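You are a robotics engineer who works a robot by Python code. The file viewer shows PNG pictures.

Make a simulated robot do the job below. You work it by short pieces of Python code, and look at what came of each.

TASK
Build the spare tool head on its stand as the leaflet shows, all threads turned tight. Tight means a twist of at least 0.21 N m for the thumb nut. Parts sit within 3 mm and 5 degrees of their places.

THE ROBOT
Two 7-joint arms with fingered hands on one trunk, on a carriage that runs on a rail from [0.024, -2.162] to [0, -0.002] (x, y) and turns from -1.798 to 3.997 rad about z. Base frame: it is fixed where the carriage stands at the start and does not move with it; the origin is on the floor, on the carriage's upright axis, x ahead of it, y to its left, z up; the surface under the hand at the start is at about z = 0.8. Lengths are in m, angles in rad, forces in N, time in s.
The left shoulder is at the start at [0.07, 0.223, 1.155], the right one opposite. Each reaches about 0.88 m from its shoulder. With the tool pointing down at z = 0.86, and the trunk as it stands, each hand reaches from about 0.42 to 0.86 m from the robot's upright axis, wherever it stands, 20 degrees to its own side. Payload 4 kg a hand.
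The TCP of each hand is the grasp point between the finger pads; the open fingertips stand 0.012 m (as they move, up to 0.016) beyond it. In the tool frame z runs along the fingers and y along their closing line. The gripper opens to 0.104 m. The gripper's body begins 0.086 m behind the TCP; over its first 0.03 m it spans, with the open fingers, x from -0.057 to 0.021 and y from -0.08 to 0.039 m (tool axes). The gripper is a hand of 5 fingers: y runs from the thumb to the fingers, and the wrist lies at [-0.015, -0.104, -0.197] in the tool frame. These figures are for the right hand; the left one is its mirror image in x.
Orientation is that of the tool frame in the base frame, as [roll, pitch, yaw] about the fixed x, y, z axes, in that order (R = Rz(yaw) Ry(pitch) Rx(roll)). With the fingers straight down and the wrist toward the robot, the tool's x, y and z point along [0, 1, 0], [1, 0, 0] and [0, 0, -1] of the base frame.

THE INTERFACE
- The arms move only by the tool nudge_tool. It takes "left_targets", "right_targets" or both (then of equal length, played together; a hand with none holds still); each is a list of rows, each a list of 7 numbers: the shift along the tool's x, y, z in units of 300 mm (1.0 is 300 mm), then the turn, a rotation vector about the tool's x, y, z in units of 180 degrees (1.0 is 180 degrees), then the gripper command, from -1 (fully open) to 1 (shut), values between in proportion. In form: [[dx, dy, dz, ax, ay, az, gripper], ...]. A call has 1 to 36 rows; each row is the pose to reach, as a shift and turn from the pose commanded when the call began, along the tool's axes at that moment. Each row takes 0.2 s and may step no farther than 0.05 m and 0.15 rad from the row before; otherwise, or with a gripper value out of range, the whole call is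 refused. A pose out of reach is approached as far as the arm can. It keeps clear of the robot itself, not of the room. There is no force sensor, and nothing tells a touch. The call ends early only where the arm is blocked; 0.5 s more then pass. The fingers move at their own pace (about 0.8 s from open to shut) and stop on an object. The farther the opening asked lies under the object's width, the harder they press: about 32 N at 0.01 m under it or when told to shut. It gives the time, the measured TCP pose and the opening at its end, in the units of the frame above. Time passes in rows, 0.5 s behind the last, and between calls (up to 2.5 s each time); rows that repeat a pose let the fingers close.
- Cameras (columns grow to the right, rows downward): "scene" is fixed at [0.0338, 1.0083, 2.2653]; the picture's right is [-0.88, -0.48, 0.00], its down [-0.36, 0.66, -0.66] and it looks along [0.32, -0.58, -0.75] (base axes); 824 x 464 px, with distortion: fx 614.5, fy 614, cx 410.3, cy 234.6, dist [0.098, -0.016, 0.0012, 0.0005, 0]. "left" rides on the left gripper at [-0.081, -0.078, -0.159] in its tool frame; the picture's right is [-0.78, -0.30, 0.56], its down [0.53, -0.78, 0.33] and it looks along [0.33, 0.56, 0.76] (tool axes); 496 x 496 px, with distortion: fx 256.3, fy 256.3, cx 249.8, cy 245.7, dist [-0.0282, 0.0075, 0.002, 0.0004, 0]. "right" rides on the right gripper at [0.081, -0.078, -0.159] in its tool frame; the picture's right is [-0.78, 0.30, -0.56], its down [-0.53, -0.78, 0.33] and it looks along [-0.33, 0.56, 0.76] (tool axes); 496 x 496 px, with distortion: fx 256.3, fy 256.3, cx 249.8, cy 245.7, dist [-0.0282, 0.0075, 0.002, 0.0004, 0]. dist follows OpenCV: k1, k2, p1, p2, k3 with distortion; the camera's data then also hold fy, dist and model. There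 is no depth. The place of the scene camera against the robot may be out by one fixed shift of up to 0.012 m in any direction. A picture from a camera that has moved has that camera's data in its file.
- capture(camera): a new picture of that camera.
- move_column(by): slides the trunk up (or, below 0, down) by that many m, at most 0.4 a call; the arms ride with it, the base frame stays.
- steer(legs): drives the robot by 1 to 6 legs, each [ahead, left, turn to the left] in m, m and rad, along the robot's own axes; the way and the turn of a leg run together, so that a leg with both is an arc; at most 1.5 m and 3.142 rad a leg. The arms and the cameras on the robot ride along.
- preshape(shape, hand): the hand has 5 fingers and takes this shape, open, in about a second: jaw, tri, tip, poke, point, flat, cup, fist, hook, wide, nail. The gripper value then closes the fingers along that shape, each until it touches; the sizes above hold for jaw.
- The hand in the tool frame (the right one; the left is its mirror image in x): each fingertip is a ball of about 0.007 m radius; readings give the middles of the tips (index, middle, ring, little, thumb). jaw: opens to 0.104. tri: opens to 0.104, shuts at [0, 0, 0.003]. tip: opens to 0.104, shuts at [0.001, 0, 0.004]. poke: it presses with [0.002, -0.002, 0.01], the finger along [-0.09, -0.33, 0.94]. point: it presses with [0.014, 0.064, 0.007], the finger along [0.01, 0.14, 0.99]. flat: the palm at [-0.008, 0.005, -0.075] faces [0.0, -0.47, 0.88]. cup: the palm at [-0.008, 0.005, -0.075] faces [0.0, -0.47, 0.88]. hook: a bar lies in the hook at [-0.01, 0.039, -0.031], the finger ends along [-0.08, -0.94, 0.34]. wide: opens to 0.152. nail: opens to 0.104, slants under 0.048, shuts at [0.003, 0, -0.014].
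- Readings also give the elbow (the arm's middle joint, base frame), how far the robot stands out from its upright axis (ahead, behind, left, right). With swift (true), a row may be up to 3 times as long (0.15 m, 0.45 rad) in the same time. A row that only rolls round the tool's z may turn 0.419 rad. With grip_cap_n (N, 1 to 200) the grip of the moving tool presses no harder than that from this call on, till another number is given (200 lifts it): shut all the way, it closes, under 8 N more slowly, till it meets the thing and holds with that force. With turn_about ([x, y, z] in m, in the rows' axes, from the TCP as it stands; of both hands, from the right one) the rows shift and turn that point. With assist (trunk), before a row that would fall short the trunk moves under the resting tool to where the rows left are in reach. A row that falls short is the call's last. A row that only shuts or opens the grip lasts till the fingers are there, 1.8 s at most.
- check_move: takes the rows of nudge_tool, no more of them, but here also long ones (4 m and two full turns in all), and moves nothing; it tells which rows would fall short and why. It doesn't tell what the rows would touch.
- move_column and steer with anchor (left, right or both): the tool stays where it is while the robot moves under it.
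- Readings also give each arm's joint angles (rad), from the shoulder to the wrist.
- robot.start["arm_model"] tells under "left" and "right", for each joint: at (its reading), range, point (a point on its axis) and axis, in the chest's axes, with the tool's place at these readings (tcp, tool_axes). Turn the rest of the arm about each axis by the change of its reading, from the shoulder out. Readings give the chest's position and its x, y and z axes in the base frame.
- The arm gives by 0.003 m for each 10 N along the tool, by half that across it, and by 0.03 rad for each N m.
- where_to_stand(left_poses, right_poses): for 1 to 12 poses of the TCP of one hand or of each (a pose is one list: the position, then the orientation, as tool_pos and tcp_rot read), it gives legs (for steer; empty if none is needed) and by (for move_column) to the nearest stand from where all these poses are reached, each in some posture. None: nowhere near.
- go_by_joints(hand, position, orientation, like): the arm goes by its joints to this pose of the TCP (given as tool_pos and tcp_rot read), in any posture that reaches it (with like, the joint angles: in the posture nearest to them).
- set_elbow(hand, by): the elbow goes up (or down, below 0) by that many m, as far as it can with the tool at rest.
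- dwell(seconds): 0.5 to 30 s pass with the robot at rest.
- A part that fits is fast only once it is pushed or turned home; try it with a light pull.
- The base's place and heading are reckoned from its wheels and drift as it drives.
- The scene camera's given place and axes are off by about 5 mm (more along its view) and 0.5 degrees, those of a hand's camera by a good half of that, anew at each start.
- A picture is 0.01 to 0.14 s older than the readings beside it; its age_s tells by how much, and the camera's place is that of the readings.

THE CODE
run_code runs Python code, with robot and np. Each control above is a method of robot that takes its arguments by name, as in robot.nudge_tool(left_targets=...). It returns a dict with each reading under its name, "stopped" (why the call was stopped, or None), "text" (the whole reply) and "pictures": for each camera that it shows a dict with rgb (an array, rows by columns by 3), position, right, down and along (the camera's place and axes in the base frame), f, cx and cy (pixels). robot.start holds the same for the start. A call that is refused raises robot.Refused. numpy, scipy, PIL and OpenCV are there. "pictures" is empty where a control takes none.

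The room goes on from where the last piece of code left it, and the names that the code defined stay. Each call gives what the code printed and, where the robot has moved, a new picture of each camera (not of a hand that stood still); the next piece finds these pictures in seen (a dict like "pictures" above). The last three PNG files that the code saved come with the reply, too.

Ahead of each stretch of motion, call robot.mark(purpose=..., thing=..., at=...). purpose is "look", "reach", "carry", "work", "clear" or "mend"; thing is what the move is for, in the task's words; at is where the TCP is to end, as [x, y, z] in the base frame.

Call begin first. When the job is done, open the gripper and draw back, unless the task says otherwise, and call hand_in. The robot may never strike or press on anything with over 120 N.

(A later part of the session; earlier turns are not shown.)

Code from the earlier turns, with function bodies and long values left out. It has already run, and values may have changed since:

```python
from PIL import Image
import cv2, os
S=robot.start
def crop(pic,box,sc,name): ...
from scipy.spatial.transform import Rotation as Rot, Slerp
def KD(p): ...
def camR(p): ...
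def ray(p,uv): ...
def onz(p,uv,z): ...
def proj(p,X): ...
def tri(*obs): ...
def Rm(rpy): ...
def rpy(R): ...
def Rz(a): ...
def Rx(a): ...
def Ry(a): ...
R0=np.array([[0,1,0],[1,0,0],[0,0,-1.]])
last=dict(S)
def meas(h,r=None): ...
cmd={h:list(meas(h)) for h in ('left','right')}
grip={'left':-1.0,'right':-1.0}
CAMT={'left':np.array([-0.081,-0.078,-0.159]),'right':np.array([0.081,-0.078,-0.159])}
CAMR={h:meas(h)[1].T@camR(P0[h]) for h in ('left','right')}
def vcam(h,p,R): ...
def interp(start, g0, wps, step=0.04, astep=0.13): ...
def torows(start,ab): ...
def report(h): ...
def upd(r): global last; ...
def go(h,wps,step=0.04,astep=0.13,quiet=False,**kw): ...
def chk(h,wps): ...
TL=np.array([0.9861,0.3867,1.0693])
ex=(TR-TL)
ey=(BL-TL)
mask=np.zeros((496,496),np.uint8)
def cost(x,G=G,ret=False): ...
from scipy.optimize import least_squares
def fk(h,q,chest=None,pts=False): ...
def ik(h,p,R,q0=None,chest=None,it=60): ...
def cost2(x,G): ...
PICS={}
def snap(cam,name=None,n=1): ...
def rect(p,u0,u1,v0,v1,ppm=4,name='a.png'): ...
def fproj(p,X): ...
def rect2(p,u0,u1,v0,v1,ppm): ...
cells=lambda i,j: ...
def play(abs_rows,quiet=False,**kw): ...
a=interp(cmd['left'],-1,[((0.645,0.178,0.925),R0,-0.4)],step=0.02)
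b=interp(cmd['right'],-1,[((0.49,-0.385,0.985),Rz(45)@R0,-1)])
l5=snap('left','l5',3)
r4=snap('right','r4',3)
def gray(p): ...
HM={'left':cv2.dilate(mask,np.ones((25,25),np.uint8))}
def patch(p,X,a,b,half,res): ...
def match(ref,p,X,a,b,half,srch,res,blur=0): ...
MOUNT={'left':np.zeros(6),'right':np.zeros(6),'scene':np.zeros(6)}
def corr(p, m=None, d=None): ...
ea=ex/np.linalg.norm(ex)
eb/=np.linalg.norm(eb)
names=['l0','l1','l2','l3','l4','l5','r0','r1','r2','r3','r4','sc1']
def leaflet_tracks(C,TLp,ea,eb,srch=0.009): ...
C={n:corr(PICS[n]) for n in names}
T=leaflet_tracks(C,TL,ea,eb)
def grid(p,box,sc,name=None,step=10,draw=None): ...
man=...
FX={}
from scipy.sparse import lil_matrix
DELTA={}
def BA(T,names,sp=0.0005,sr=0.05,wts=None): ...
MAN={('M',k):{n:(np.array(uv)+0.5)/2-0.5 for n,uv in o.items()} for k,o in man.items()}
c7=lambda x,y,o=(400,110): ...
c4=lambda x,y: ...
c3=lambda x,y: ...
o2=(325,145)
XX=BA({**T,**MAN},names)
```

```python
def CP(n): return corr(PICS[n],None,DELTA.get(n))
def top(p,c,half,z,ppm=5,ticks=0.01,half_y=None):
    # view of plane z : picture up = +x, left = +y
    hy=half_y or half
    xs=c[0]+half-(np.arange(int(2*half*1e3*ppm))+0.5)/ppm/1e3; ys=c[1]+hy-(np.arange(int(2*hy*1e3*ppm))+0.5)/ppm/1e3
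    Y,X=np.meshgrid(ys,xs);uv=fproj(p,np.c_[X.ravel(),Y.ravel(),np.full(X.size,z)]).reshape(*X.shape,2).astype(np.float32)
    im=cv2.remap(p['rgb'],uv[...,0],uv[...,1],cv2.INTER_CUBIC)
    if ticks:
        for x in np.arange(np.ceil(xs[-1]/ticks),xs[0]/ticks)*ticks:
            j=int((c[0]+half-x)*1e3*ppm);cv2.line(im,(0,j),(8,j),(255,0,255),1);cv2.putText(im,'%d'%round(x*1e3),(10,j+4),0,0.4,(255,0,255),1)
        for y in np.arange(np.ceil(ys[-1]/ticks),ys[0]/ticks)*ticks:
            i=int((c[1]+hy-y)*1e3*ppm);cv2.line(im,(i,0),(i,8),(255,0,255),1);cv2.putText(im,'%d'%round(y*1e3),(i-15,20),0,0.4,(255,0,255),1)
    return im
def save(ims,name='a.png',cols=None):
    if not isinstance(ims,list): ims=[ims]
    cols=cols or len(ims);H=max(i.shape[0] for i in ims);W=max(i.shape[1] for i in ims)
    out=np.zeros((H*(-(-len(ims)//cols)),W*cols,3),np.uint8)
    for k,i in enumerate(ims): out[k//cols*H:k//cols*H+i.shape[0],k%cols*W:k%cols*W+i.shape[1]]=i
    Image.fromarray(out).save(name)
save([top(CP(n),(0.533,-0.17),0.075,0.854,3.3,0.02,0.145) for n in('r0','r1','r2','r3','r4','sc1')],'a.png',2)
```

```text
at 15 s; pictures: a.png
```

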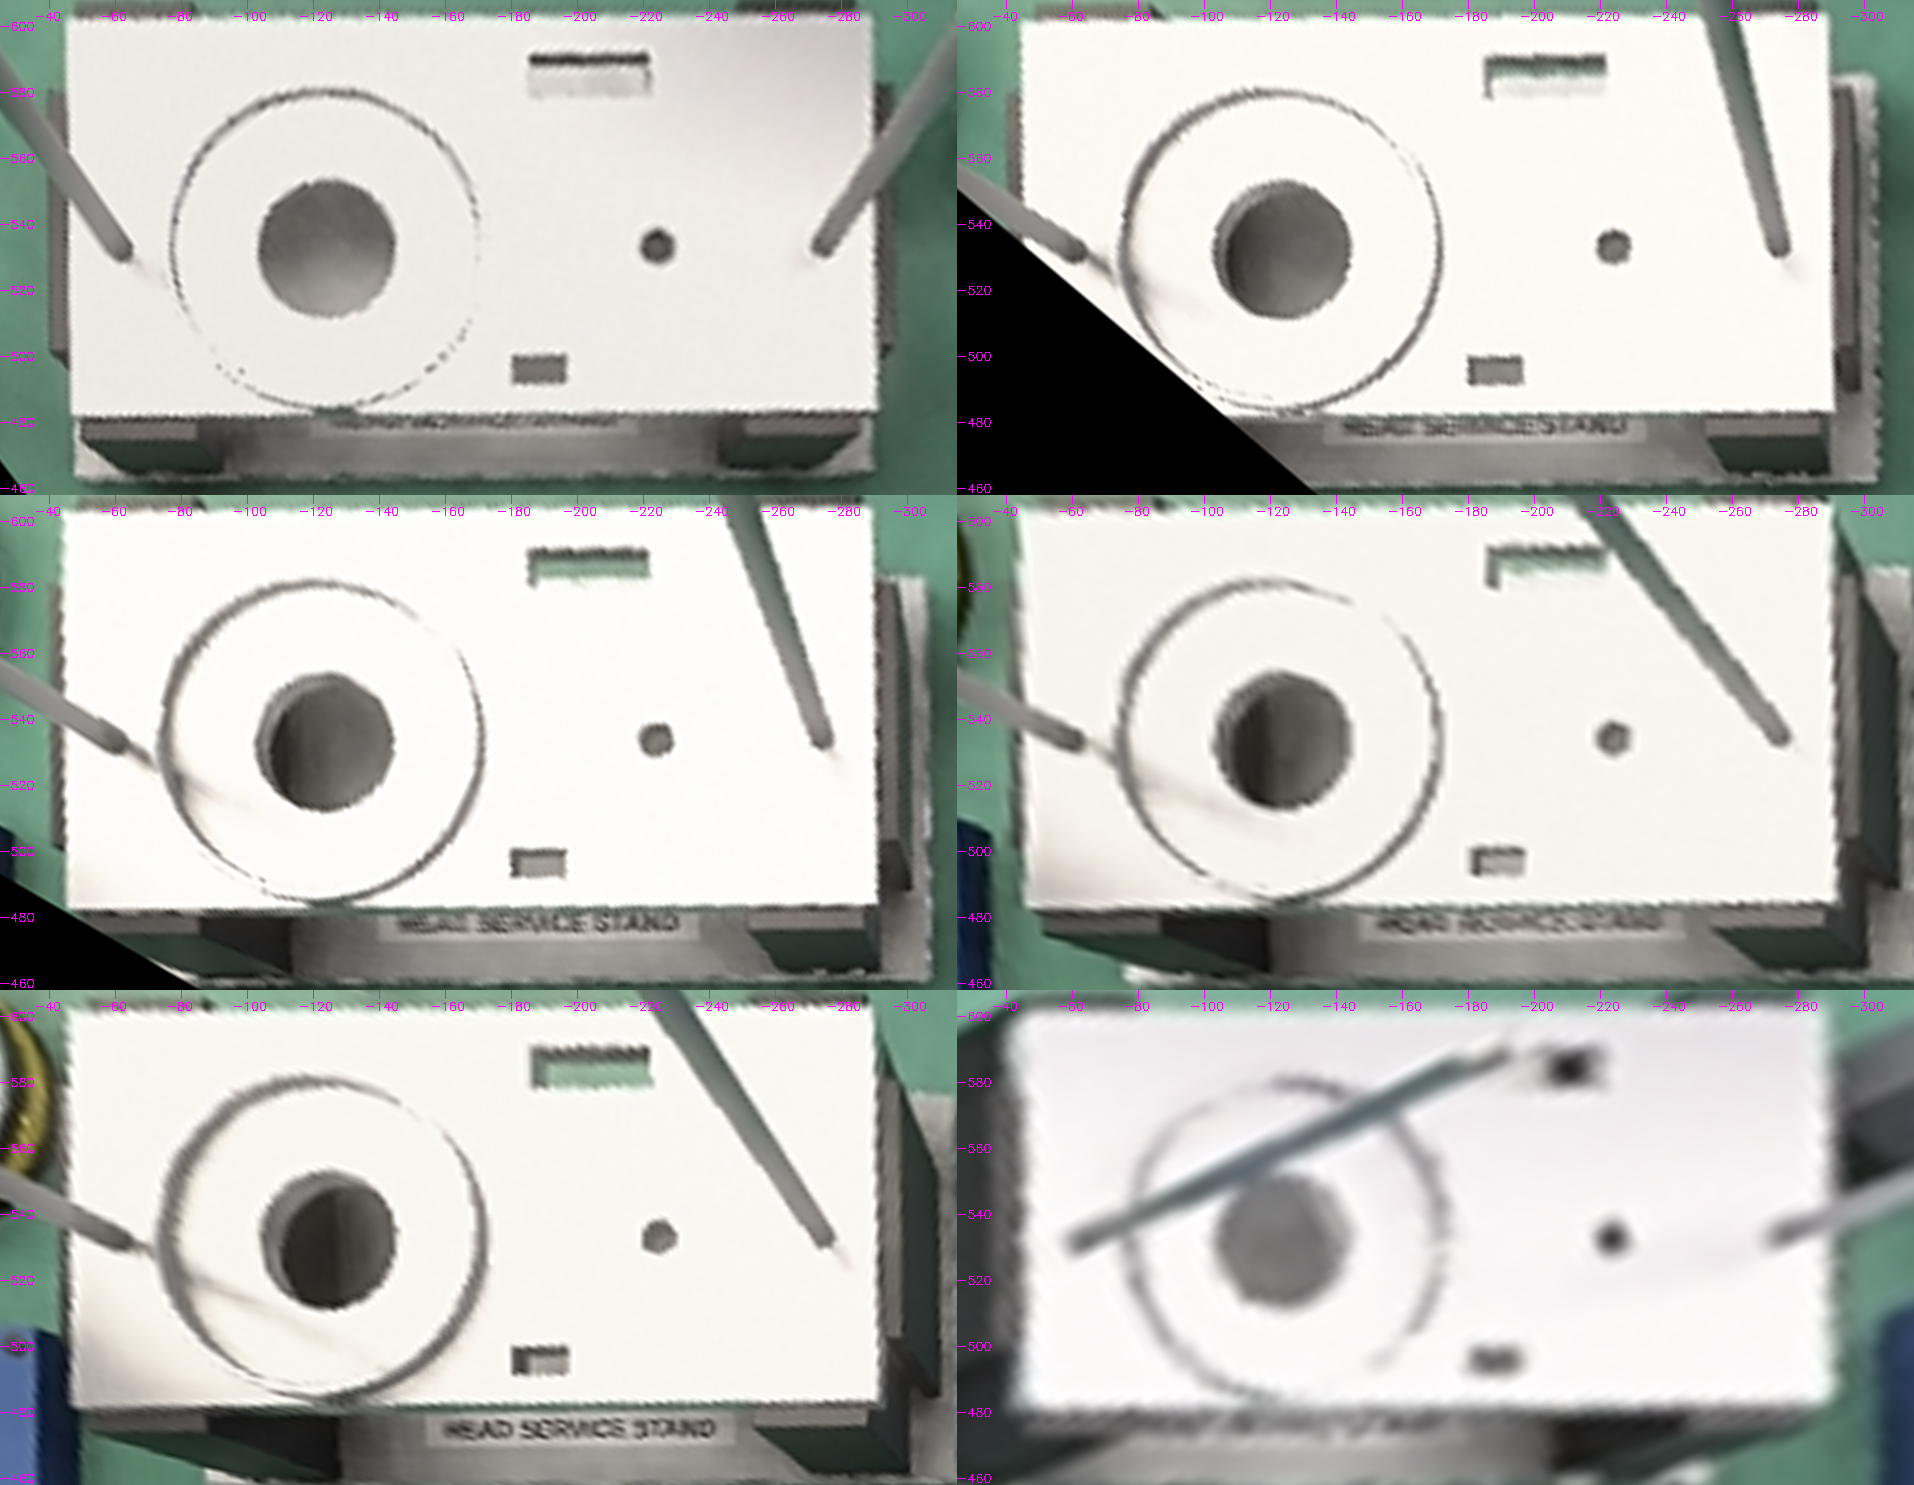

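```python
from scipy.ndimage import map_coordinates
Z=np.array([0,0,1.])
def basis(n):
    n=np.array(n,float)/np.linalg.norm(n);a=np.array([1.,0,0]) if abs(n[0])<0.9 else np.array([0,1.,0])
    a=a-n*(a@n);a/=np.linalg.norm(a);return a,np.cross(n,a)
def circ(c,r,n=Z,a0=0,a1=360,N=36,cam=None):
    a,b=basis(n);t=np.radians(np.linspace(a0,a1,N,endpoint=False)+(a1-a0)/N/2)
    if cam is not None:
        d=np.array(cam)-np.array(c);t=t+np.arctan2(d@b,d@a)
    return np.array(c)+r*(np.cos(t)[:,None]*a+np.sin(t)[:,None]*b),-np.sin(t)[:,None]*a+np.cos(t)[:,None]*b
def seg(p,q,N=12,m=0.06):
    p=np.array(p,float);q=np.array(q,float);t=np.linspace(m,1-m,N)[:,None];d=(q-p)/np.linalg.norm(q-p)
    return p+(q-p)*t,np.tile(d,(N,1))
def sil(p,q,r,cam,N=12,m=0.06):
    p=np.array(p,float);q=np.array(q,float);d=(q-p)/np.linalg.norm(q-p);v=np.array(cam)-p;v=v-d*(v@d);L=np.linalg.norm(v);v/=L;s=np.cross(d,v)
    ca=r/L;sa=np.sqrt(1-ca*ca)
    o1=r*(ca*v+sa*s);o2=r*(ca*v-sa*s)
    return [seg(p+o1,q+o1,N,m),seg(p+o2,q+o2,N,m)]
def poly(V,N=8,m=0.12): return [seg(V[i],V[(i+1)%len(V)],N,m) for i in range(len(V))]
def box2(c,hx,hy,yaw=0,R=None):
    R=Rz(yaw) if R is None else R
    return [np.array(c)+R@np.array([sx*hx,sy*hy,0]) for sx,sy in((1,1),(-1,1),(-1,-1),(1,-1))]
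def cat(L): return np.vstack([l[0] for l in L]),np.vstack([l[1] for l in L])
def findedge(p,W,Tn,w=2.5,thr=8,usemask=True,excl=None):
    uv=fproj(p,W);t=fproj(p,W+Tn*1e-4)-uv;t/=np.linalg.norm(t,axis=1)[:,None]+1e-12;n=np.c_[-t[:,1],t[:,0]]
    s=np.arange(-w-0.75,w+0.76,0.25);H,Wd=p['rgb'].shape[:2]
    prof=0
    for dt_ in(-0.7,0,0.7):
        Q=(uv[:,None]+n[:,None]*s[None,:,None]+t[:,None]*dt_).astype(np.float32)
        if 'f32' not in p: p['f32']=p['rgb'].astype(np.float32)
        prof=prof+cv2.remap(p['f32'],np.clip(Q[...,0],-5,2000),np.clip(Q[...,1],-5,2000),cv2.INTER_CUBIC)/3
    g=np.linalg.norm(prof[:,4:]-prof[:,:-4],axis=2)/np.sqrt(3);s2=s[2:-2]
    pk=(g[:,1:-1]>=g[:,:-2])&(g[:,1:-1]>=g[:,2:])
    sc=np.where(pk,np.sqrt(g[:,1:-1])*np.exp(-0.5*(s2[1:-1]/w)**2*1.5),0)
    i=sc.argmax(1)+1;k=np.arange(len(W));a,b,c=g[k,i-1],g[k,i],g[k,i+1]
    off=s2[i]+0.25*np.clip(0.5*(a-c)/(a-2*b+c-1e-9),-0.5,0.5)
    ok=(sc.max(1)>0)&(b>thr)&(uv.min(1)>3)&(uv[:,0]<Wd-4)&(uv[:,1]<H-4)&((W-np.array(p['position']))@np.array(p['along'])>0.02)
    iu=np.clip(uv,0,[Wd-1,H-1]).astype(int)
    if usemask and 'hand' in p: ok&=p.get('mask',HM0[p['hand']])[iu[:,1],iu[:,0]]==0
    return uv+n*off[:,None],n,ok,b
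m0=np.zeros((496,496),np.uint8)
cv2.fillPoly(m0,[np.array([(0,290),(30,292),(160,195),(195,198),(215,215),(205,268),(250,320),(250,365),(225,367),(170,335),(110,420),(100,460),(50,496),(0,496)])],1)
HM0={'left':m0,'right':m0[:,::-1].copy()}
def efit(model,x0,pics,free=None,ws=(3,2,1.5,1.2),prior=None,thr=8,show=True,sig=0.3):
    # model(x,cam_position,index)->list of curves ; x in mm/deg
    x=np.array(x0,float);free=list(range(len(x))) if free is None else list(free);xi=x.copy()
    for w in ws:
        E=[findedge(p,*cat(model(x,p['position'],k)),w=w,thr=thr) for k,p in enumerate(pics)]
        def res(y):
            xx=x.copy();xx[free]=y;o=[]
            for k,p in enumerate(pics):
                tg,n,ok,b=E[k];W,_=cat(model(xx,p['position'],k))
                o.append((((fproj(p,W)-tg)*n).sum(1)*np.minimum(1,np.sqrt(b/40)))[ok]/sig)
            return np.concatenate(o)
        def res2(y):
            e=res(y);e=np.sign(e)*np.sqrt(2.0*np.log1p(e*e/2.0))
            return np.r_[e,(y-xi[free])/(np.array(prior)[free] if prior is not None else 50.0)]
        s=least_squares(res2,x[free],method='lm',diff_step=None,x_scale=1.0);x[free]=s.x
    e=res(s.x)*sig;sd=np.zeros(len(x));sd[free]=np.sqrt(np.diag(np.linalg.pinv(s.jac.T@s.jac)))
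    if show: print('fit',np.round(x,2),'\n sd',np.round(sd,2),'n',[int(a[2].sum()) for a in E],'med px',np.median(np.abs(e)).round(2))
    return x
def overlay(model,x,pics,name='a.png',size=480,cols=None,pad=10,ret=False):
    ims=[]
    for k,p in enumerate(pics):
        W=cat(model(x,p['position'],k))[0];uv=fproj(p,W);H,Wd=p['rgb'].shape[:2]
        uv=np.clip(uv,0,[Wd,H]);c=(uv.max(0)+uv.min(0))/2;h=int(np.ptp(uv,axis=0).max()/2+pad)
        ims.append(grid(p,(c[0]-h,c[1]-h,c[0]-h+2*h,c[1]-h+2*h),size/(2*h),step=0,draw=[W]))
    if ret: return ims
    save(ims,name,cols or min(4,len(ims)))
# stand model, mm: x,y,z of centre hole, yaw, front,back,left,right, rhole, small hole v, r, postL v, postR v, post r, pocket(u,v,hu,hv), slot(u,v,hu,hv), post tilt
def standm(x,cam,k=0,parts='plate hole small posts pocket slot'):
    c=x[:3]/1e3;R=Rz(x[3]);f=lambda u,v,w=0:c+R@np.array([u,v,w])/1e3;L=[]
    if 'plate' in parts: L+=poly([f(x[4],x[6]),f(x[5],x[6]),f(x[5],x[7]),f(x[4],x[7])],20,0.04)
    if 'hole' in parts: L.append(circ(c,x[8]/1e3))
    if 'small' in parts: L.append(circ(f(0,x[9]),x[10]/1e3,N=14))
    if 'posts' in parts:
        L+=sil(f(0,x[11],3),f(x[22],x[11]+x[23],130),x[13]/1e3,cam,16);L+=sil(f(0,x[12],3),f(x[22],x[12]+x[23],130),x[13]/1e3,cam,16)
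    if 'pocket' in parts: L+=poly(box2(f(x[14],x[15]),x[16]/1e3,x[17]/1e3,x[3]),4,0.2)
    if 'slot' in parts: L+=poly(box2(f(x[18],x[19]),x[20]/1e3,x[21]/1e3,x[3]),5,0.2)
    return L
xs0=[533,-124.5,854,0.3,-50,70,80,-165.5,21,-100,5.2,63,-150,4,-37,-64,4.5,8.5,52,-79,6.5,18.5,0,0]
rn=['r0','r1','r2','r3','r4']
XS=efit(standm,xs0,[CP(n) for n in rn])
overlay(standm,XS,[CP(n) for n in ('r0','r2','r4','sc1')],size=900,cols=2)
```

```text
fit [ 532.65 -123.64  853.62    0.49  -50.14   70.34   78.5  -166.7    20.93 -100.46    5.1    62.06 -150.76    3.83  -37.13  -64.29    4.31    8.4    51.88
  -80.16    6.38   18.44    0.65   -0.34] 
 sd [0.07 0.08 0.12 0.02 0.07 0.1  0.1  0.09 0.04 0.11 0.07 0.14 0.11 0.03 0.1  0.11 0.09 0.08 0.13 0.11 0.11 0.09 0.16 0.17] n [225, 193, 224, 221, 229] med px 0.22
at 15 s; pictures: a.png
```

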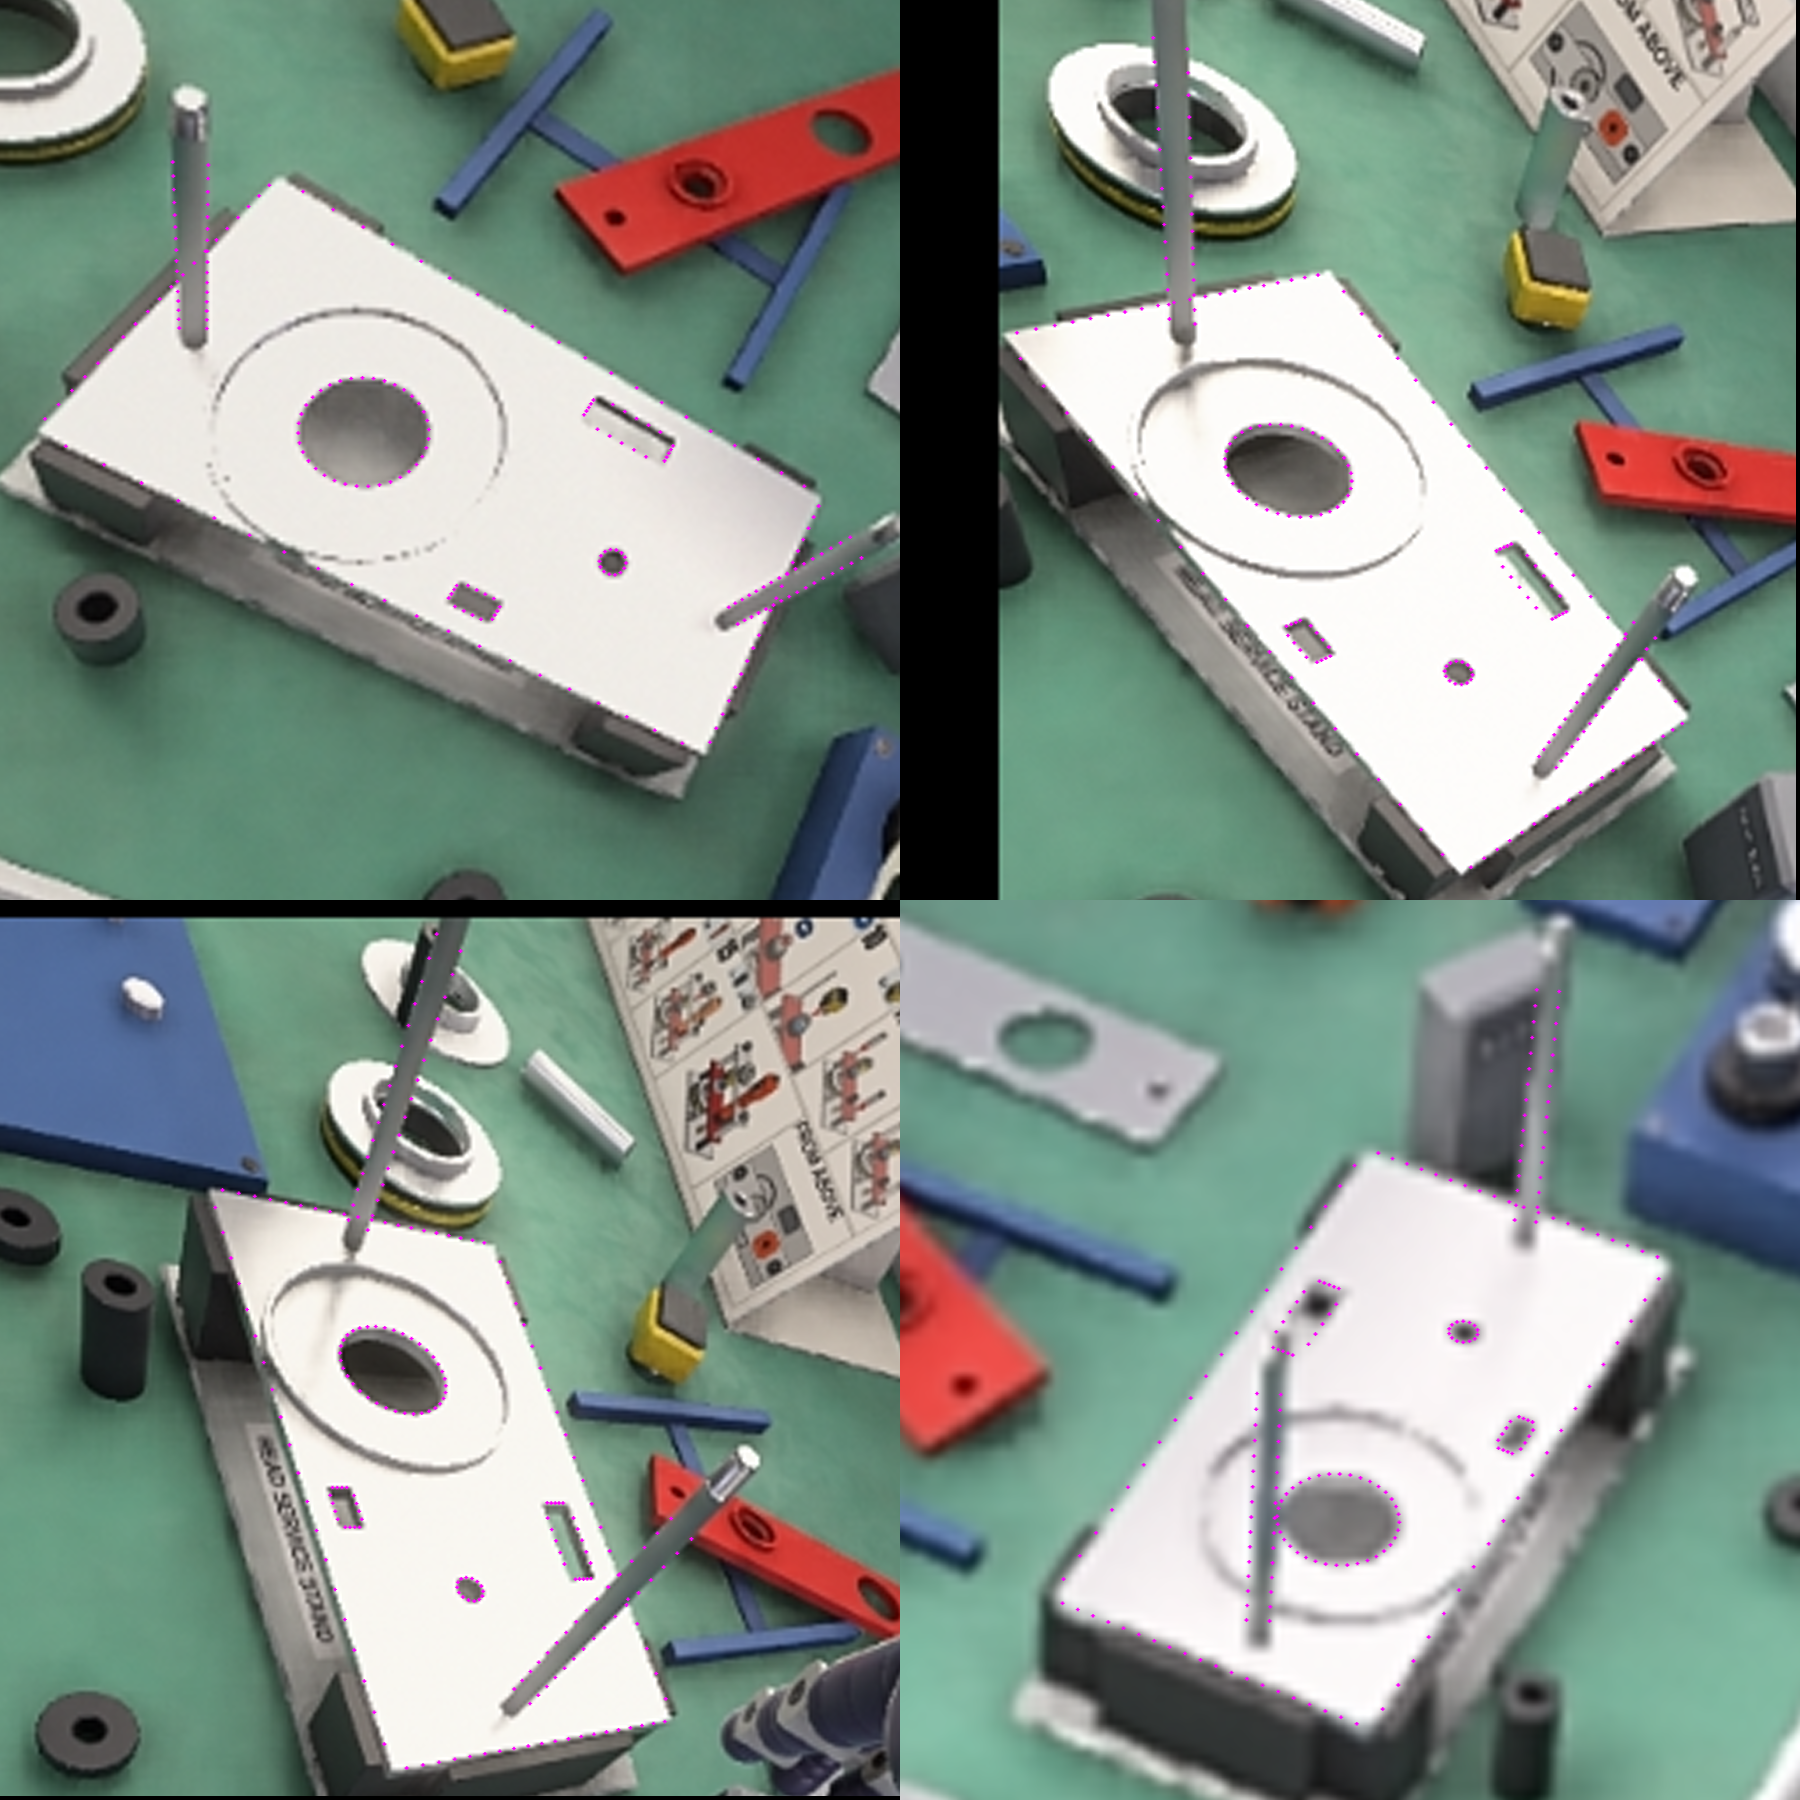

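```python
def vpoint(p,L,X,w=(2.5,1.5),minfrac=0.6):
    W,Tn=cat(L);q=dict(p);sh=np.zeros(2)
    for ww in w:
        q['cx']=p['cx']+sh[0];q['cy']=p['cy']+sh[1]
        tg,n,ok,b=findedge(q,W,Tn,ww)
        if ok.mean()<minfrac: return None
        e=((tg-fproj(q,W))*n).sum(1)[ok];A=n[ok];wt=np.ones(len(e))
        for i in range(5):
            d=np.linalg.lstsq(A*wt[:,None],e*wt,rcond=None)[0];wt=1/np.sqrt(1+((e-A@d)/0.35)**2)
        if np.linalg.svd(A,compute_uv=False)[1]<1.0: return None
        sh=sh+d
    return fproj(p,np.array(X)[None])[0]+sh
def SF(u,v,w=0,x=None):
    x=XS if x is None else x
    return x[:3]/1e3+Rz(x[3])@np.array([u,v,w])/1e3
def stand_feats(x,cam):
    F={};f=lambda u,v,w=0:SF(u,v,w,x)
    for nm,(u,v,su,sv) in dict(c1=(x[4],x[6],1,-1),c2=(x[5],x[6],-1,-1),c3=(x[5],x[7],-1,1),c4=(x[4],x[7],1,1)).items():
        F[nm]=([seg(f(u,v),f(u+40*su,v),12),seg(f(u,v),f(u,v+40*sv),12)],f(u,v))
    F['big']=(standm(x,cam,0,'hole'),f(0,0));F['small']=(standm(x,cam,0,'small'),f(0,x[9]));F['pocket']=(standm(x,cam,0,'pocket'),f(x[14],x[15]))
    return F
TS={}
for n in rn+['sc1']:
    p=CP(n)
    for k,(L,X) in stand_feats(XS,p['position']).items():
        m=vpoint(p,L,X)
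        if m is not None and not(n=='sc1' and k in('big',)): TS.setdefault(('S',k),{})[n]=m
# flat features by patch matching
ax,ay=np.array([1.,0,0]),np.array([0,1.,0])
TF={}
flat={k[1]:XX[k] for k in MAN if k[1] not in('tube','sp1')}
for k,X in flat.items():
    hf=0.007 if k not in('grh2','blkhole','nut2') else 0.013
    rn0=[n for n in('r4','r2','r1','r0') if n in MAN[('M',k)]][0]
    ref=patch(CP(rn0),X,ax,ay,hf,0.00025)
    if ref is None: continue
    ob={}
    for n in names:
        m=match(ref,CP(n),X,ax,ay,hf,0.003,0.00025,3)
        if m and m[1]>0.8: ob[n]=m[0]
    print(k,list(ob))
    if len(ob)>=3: TF[('F',k)]=ob
T=leaflet_tracks({n:CP(n) for n in names},*(lambda A:(A[0],A[1]/np.linalg.norm(A[1]),A[2]/np.linalg.norm(A[2])))(np.linalg.lstsq(np.array([[1,0.03+0.03*k[1],0.025+0.03*k[2]] for k in XX if k[0]=='L']),np.array([XX[k] for k in XX if k[0]=='L']),rcond=None)[0]),srch=0.004)
print({n:sum(n in o for o in T.values()) for n in names})
ALL={**T,**TS,**TF,**{k:v for k,v in MAN.items() if ('F',k[1]) not in TF}}
XX=BA(ALL,names,sp=0.0008,sr=0.04)
XS=efit(standm,XS,[CP(n) for n in rn])
```

```text
blkA ['r4']
blkB ['r4']
blkC ['r4']
blkD ['r2']
brass ['r1', 'r2', 'r3', 'r4']
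nut2 ['r0', 'r1', 'r2', 'r3', 'r4']
hole ['r0', 'r1', 'r2', 'r3', 'r4', 'sc1']
redh1 ['r0', 'r1', 'r2', 'r4', 'sc1']
redh2 ['r0', 'r1', 'r2', 'sc1']
blkhole ['r4', 'sc1']
{'l0': 73, 'l1': 49, 'l2': 59, 'l3': 57, 'l4': 59, 'l5': 57, 'r0': 25, 'r1': 5, 'r2': 9, 'r3': 69, 'r4': 38, 'sc1': 80}
l0 75 rms 0.06 d mm [-0.05 -0.14  0.77] deg [ 0.012 -0.004 -0.025] []
l1 49 rms 0.03 d mm [ 0.73  0.34 -0.28] deg [ 0.011  0.004 -0.025] []
l2 59 rms 0.02 d mm [-1.78  0.27 -0.69] deg [-0.014  0.016  0.033] []
l3 59 rms 0.05 d mm [-0.01 -1.09  0.71] deg [ 0.007 -0.016  0.009] []
l4 61 rms 0.03 d mm [-0.28  0.31 -0.73] deg [-0.014  0.018  0.012] []
l5 59 rms 0.05 d mm [2.1  0.25 0.17] deg [ 0.    -0.013 -0.003] []
r0 44 rms 0.13 d mm [-0.42 -0.49  0.03] deg [-0.001  0.034  0.03 ] []
r1 21 rms 0.22 d mm [ 0.75 -0.06  0.21] deg [ 0.02  -0.027  0.01 ] [(('M', 'tube'), array([-1.4, -0.1]))]
r2 28 rms 0.1 d mm [-0.18  0.27  0.01] deg [-0.01 -0.02  0.02] []
r3 79 rms 0.06 d mm [-0.29  0.55 -2.1 ] deg [ 0.011  0.08  -0.077] []
r4 53 rms 0.06 d mm [-0.16 -0.47  1.29] deg [-0.011 -0.058 -0.011] []
sc1 98 rms 0.07 d mm [ 0.  0. -0.] deg [0. 0. 0.] []
left [-0.59  1.2  -2.2 ] [-0.018 -0.029 -0.129] sd [1.56 1.27 1.56] [0.105 0.067 0.096]
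right [ 0.71  0.29 -2.89] [0.193 0.441 0.321] sd [1.36 1.36 1.74] [0.082 0.08  0.104]
scene [-6.98  7.65 11.27] [-0.218 -0.098 -0.276] sd [3.2  3.24 4.37] [0.096 0.092 0.116]
fit [ 532.52 -124.46  855.29    0.58  -50.05   70.22   78.12 -166.16   20.87 -100.11    5.09   62.1  -150.26    3.82  -37.    -64.1     4.3     8.4    51.97
  -79.95    6.19   18.36    0.24    0.05] 
 sd [0.06 0.07 0.1  0.02 0.06 0.08 0.08 0.08 0.04 0.1  0.06 0.12 0.1  0.03 0.08 0.1  0.07 0.08 0.12 0.1  0.11 0.08 0.15 0.16] n [225, 191, 222, 220, 230] med px 0.11
at 15 s; pictures: none, as the robot has not moved
```

```python
def cylm(x,cam,k=0):
    # x,y,ztop,r,rhole,len
    c=x[:3]/1e3;b=c-Z*x[5]/1e3
    return [circ(c,x[3]/1e3,N=24),circ(c,x[4]/1e3,N=14),circ(b,x[3]/1e3,a0=-80,a1=80,N=10,cam=cam)]+sil(c,b,x[3]/1e3,cam,8)
pl=[CP(n) for n in('l0','l3','l4','l5','sc1')]
SP1=efit(cylm,[645.5,177.8,851,10,4.5,45],pl)
def difm(x,cam,k=0):
    # x,y,z rim top,r rim,z boss top,r boss,r hole
    c=np.r_[x[:2],x[2]]/1e3;t=np.r_[x[:2],x[4]]/1e3
    return [circ(c,x[3]/1e3,N=60),circ(t,x[6]/1e3,N=36),circ(t,x[5]/1e3,a0=-80,a1=80,N=16,cam=cam)]
c=onz(CP('l3'),(382,347.5),0.804);print(c)
DF=efit(difm,[c[0]*1e3,c[1]*1e3,804,44,815,24,21],pl)
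save(overlay(cylm,SP1,pl,ret=True,size=380)+overlay(difm,DF,pl,ret=True,size=380),'a.png',5)
save([grid(CP('r2'),(0,0,100,100),7),grid(CP('r4'),(125,0,215,100),7),grid(CP('sc1'),(330,250,420,320),7),grid(CP('l4'),(295,285,395,385),7)],'b.png',2)
```

```text
fit [644.62 176.95 852.09  10.78   4.89  49.47] 
 sd [0.06 0.04 0.22 0.03 0.05 0.36] n [62, 63, 64, 62, 60] med px 0.16
[0.6645 0.2058 0.804 ]
fit [668.95 206.87 802.57  45.09 809.6   25.03  22.16] 
 sd [0.06 0.05 0.2  0.04 0.22 0.09 0.06] n [102, 97, 96, 99, 93] med px 0.17
at 15 s; pictures: a.png, b.png
```

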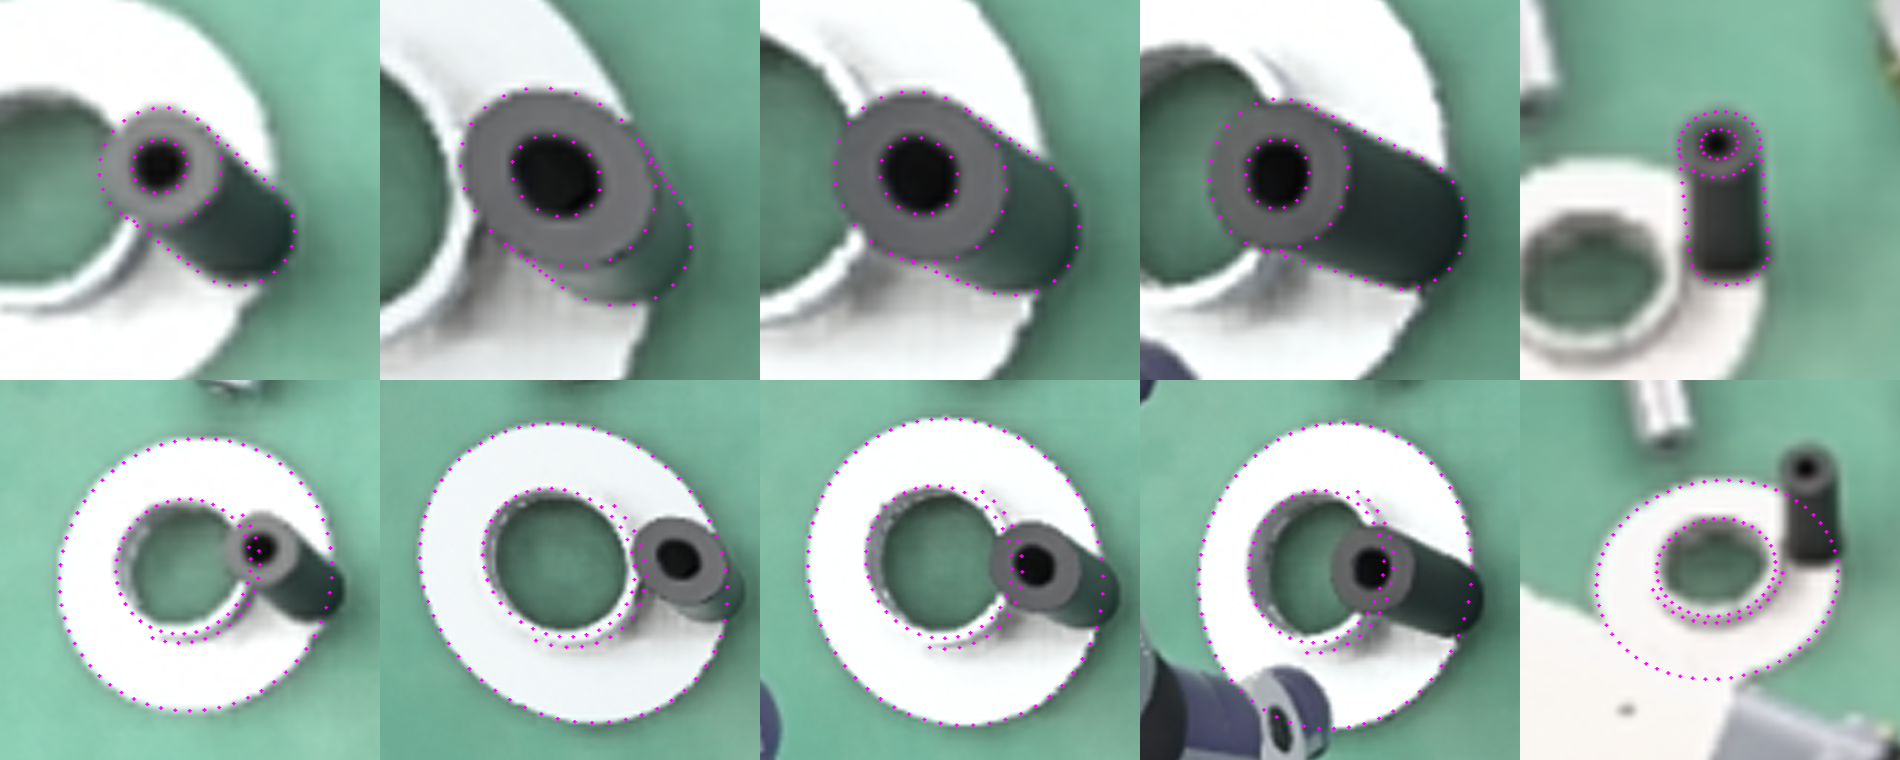

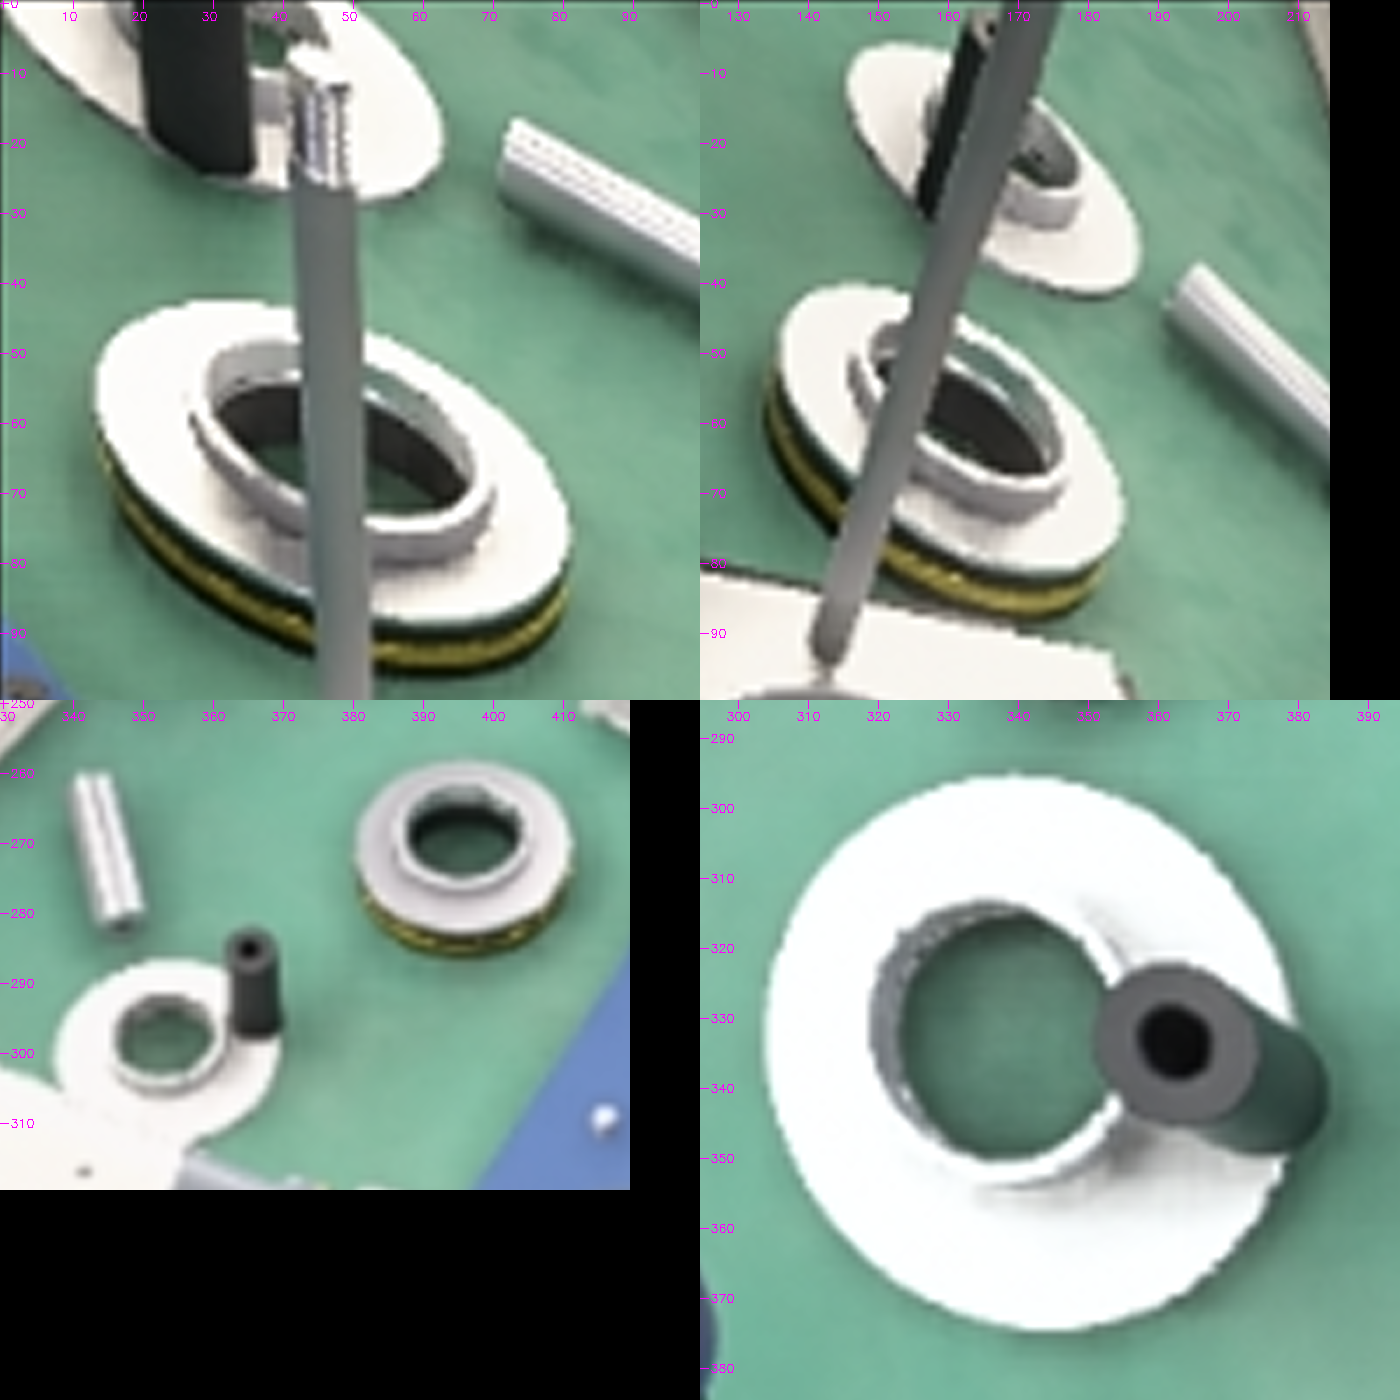

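```python
for h in('left','right'):
    A=[];B=[]
    for n in names:
        p=PICS[n]
        if p.get('hand')!=h: continue
        t,R=p['tool'];A.append(R.T@(p['position']-t));B.append(R.T@camR(p))
    print(h,np.mean(A,0)*1e3,np.std(A,0)*1e3)
    CAMR[h]=Rot.from_matrix(B).mean().as_matrix()
def vtcp(q):
    # tool pose implied by a corrected picture
    h=q['hand'];m=MOUNT[h];Rr=camR(q)@Rot.from_rotvec(m[3:]).as_matrix().T;o=np.array(q['position'])-Rr@m[:3]
    R=Rr@CAMR[h].T;return o-R@CAMT[h],R
for n in names:
    p=PICS[n]
    if 'cmd' not in p: continue
    v,Rv=vtcp(CP(n));raw=vtcp(corr(p))[0]
    print(n,'vis-cmd',((v-p['cmd'][0])*1e3).round(1),'raw-cmd',((raw-p['cmd'][0])*1e3).round(1),'read-cmd',((p['tool'][0]-p['cmd'][0])*1e3).round(1),np.degrees(Rot.from_matrix(Rv@p['cmd'][1].T).as_rotvec()).round(2))
```

```text
left [ -79.5809  -78.3987 -159.4049] [1.4023 1.1948 0.5311]
right [  82.0472  -78.1182 -159.1947] [0.5139 0.8532 1.0368]
l1 vis-cmd [-0.1  2.7 -1.6] raw-cmd [-0.8  2.4 -1.3] read-cmd [-0.7  1.7 -0.8] [-0.18  0.25 -0.1 ]
l2 vis-cmd [1.  0.6 0.2] raw-cmd [2.9 0.3 0.9] read-cmd [ 1.  -1.8  0.1] [ 0.04 -0.03 -0.17]
l3 vis-cmd [ 0.8 -0.9  2.8] raw-cmd [0.8 0.2 2.1] read-cmd [ 1.5 -3.   2.2] [-0.15 -0.13 -0.05]
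l4 vis-cmd [30.9 41.8 49.5] raw-cmd [31.3 41.5 50.3] read-cmd [31.4 42.1 48.7] [-0.14 -3.73 -4.53]
l5 vis-cmd [-1.6  0.8 -0.1] raw-cmd [-3.7  0.5 -0.3] read-cmd [-1.3 -1.6 -0.9] [-0.03 -0.   -0.58]
r1 vis-cmd [0.7 1.5 1.6] raw-cmd [-0.2  1.5  1.3] read-cmd [1.6 0.  1.3] [-0.04  0.12 -0.1 ]
r2 vis-cmd [-13.2   1.5  69.4] raw-cmd [-13.1   1.3  69.3] read-cmd [-12.9   0.6  69.2] [ -0.16   0.21 -22.85]
r3 vis-cmd [0.2 0.4 0.1] raw-cmd [ 0.7 -0.   2.3] read-cmd [ 1.7 -0.3  0.4] [ 0.08 -0.03 -0.23]
r4 vis-cmd [-0.3  1.7  0.2] raw-cmd [-0.3  2.2 -1.2] read-cmd [-0.7  1.   0.5] [-0.05 -0.   -0.18]
at 15 s; pictures: none, as the robot has not moved
```

```python
LP=np.linalg.lstsq(np.array([[1,0.03+0.03*k[1],0.025+0.03*k[2]] for k in XX if k[0]=='L']),np.array([XX[k] for k in XX if k[0]=='L']),rcond=None)[0]
la,lb=LP[1]/np.linalg.norm(LP[1]),LP[2]/np.linalg.norm(LP[2])
LREF={}
for k in XX:
    if k[0]!='L': continue
    for n in('l4','l3','l5','l1','l2'):
        ref=patch(CP(n),XX[k],la,lb,0.015,0.0005)
        if ref is not None: LREF[k]=ref;break
STAND_PARTS='plate hole small posts pocket'
EXTRA=[]   # further static edge models: functions cam->curves
def register(name,stand=True,leaf=True,parts=None,show=True,extra=None,sp=0.001,sr=0.05):
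    p=PICS[name];d=np.zeros(6);sc=np.r_[[1e-3]*3,[np.radians(0.1)]*3]
    for it,w in enumerate((3,2,1.3)):
        q=corr(p,None,d*sc)
        if it<2:
            LO=[]
            if leaf:
                for k,ref in LREF.items():
                    m=match(ref,q,XX[k],la,lb,0.015,0.004,0.0005,2.0)
                    if m and m[1]>0.9: LO.append((XX[k],m[0]))
        L=(standm(XS,q['position'],0,parts or STAND_PARTS) if stand else [])
        for f in EXTRA+(extra or []): L=L+f(q['position'])
        if L: W,Tn=cat(L);tg,n,ok,b=findedge(q,W,Tn,w,thr=12)
        def res(y,raw=False):
            qq=corr(p,None,y*sc);o=[np.zeros(0)]
            if LO: o.append((fproj(qq,np.array([a for a,_ in LO]))-np.array([a for _,a in LO])).ravel()/0.25)
            if L: o.append(((fproj(qq,W)-tg)*n).sum(1)[ok]/0.3)
            e=np.concatenate(o)
            if raw: return e
            e=np.sign(e)*np.sqrt(np.log1p(e*e))
            return np.r_[e,y[:3]*1e-3/sp,y[3:]*0.1/sr]
        s=least_squares(res,d,method='lm');d=s.x
    DELTA[name]=d*sc;e=res(d,True)
    if show: print(name,'reg: leaf',len(LO),'edges',int(ok.sum()) if L else 0,'med px',(np.median(np.abs(e))*0.3).round(2) if len(e) else None,'d mm',d[:3].round(1),'deg',(d[3:]*0.1).round(2),'sd',np.sqrt(np.diag(np.linalg.inv(s.jac.T@s.jac)))[:3].round(2))
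    return CP(name)
cnt={'left':5,'right':4,'scene':1}
def look(h,sync=False,n=2,**kw):
    cnt[h]+=1;name={'left':'l','right':'r','scene':'sc'}[h]+str(cnt[h]);snap(h,name,n if h!='scene' else 5)
    if h=='scene': q=CP(name);q['name']=name;return q
    q=register(name,**kw);v,Rv=vtcp(q);q['name']=name;q['vt']=(v,Rv)
    print('  vis tcp',(v*1e3).round(1),'vis-cmd',((v-cmd[h][0])*1e3).round(1),np.degrees(Rot.from_matrix(Rv@cmd[h][1].T).as_rotvec()).round(2))
    if sync: cmd[h]=[v,Rv]
    return q
def G(w): return float(np.clip(1-2*w/0.104,-1,1))
def tipsdraw(q):
    v,Rv=q['vt'];return [(v+q['tips']@Rv.T,(255,255,0)),(v[None],(255,0,0))]
cmd['left']=list(vtcp(CP('l5')));cmd['right']=list(vtcp(CP('r4')))
pg=np.array([SP1[0],SP1[1],842])/1e3
robot.mark(purpose='reach',thing='black spacer that stands on the disc',at=pg.tolist())
go('left',[(pg+Z*0.03,R0,G(0.046)),(pg,R0,None,0.015)])
q=look('left',stand=False);print(last['left_fingertips'])
grid(q,(190,190,350,350),6,'a.png',draw=tipsdraw(q)+[cat(cylm(SP1,q['position']))[0]])
```

```text
left pos [0.6449 0.1749 0.8425] err mm [ 0.3 -2.1  0.5] rot err deg [0.06 0.03 0.36] gap 0.044 t 16.8
l6 reg: leaf 33 edges 0 med px 0.04 d mm [-0.3 -0.4 -0.4] deg [ 0.02 -0.   -0.01] sd [0.21 0.26 0.28]
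  vis tcp [644.7 176.2 843.2] vis-cmd [ 0.1 -0.8  1.2] [0.03 0.18 0.49]
[[-0.0086, 0.0305, 0.0049], [0.0081, 0.0291, 0.0042], [0.0239, -0.0072, -0.0551], [0.0366, -0.0085, -0.0626], [-0.0002, -0.031, 0.0021]]
at 17 s; pictures: scene, left, a.png
```

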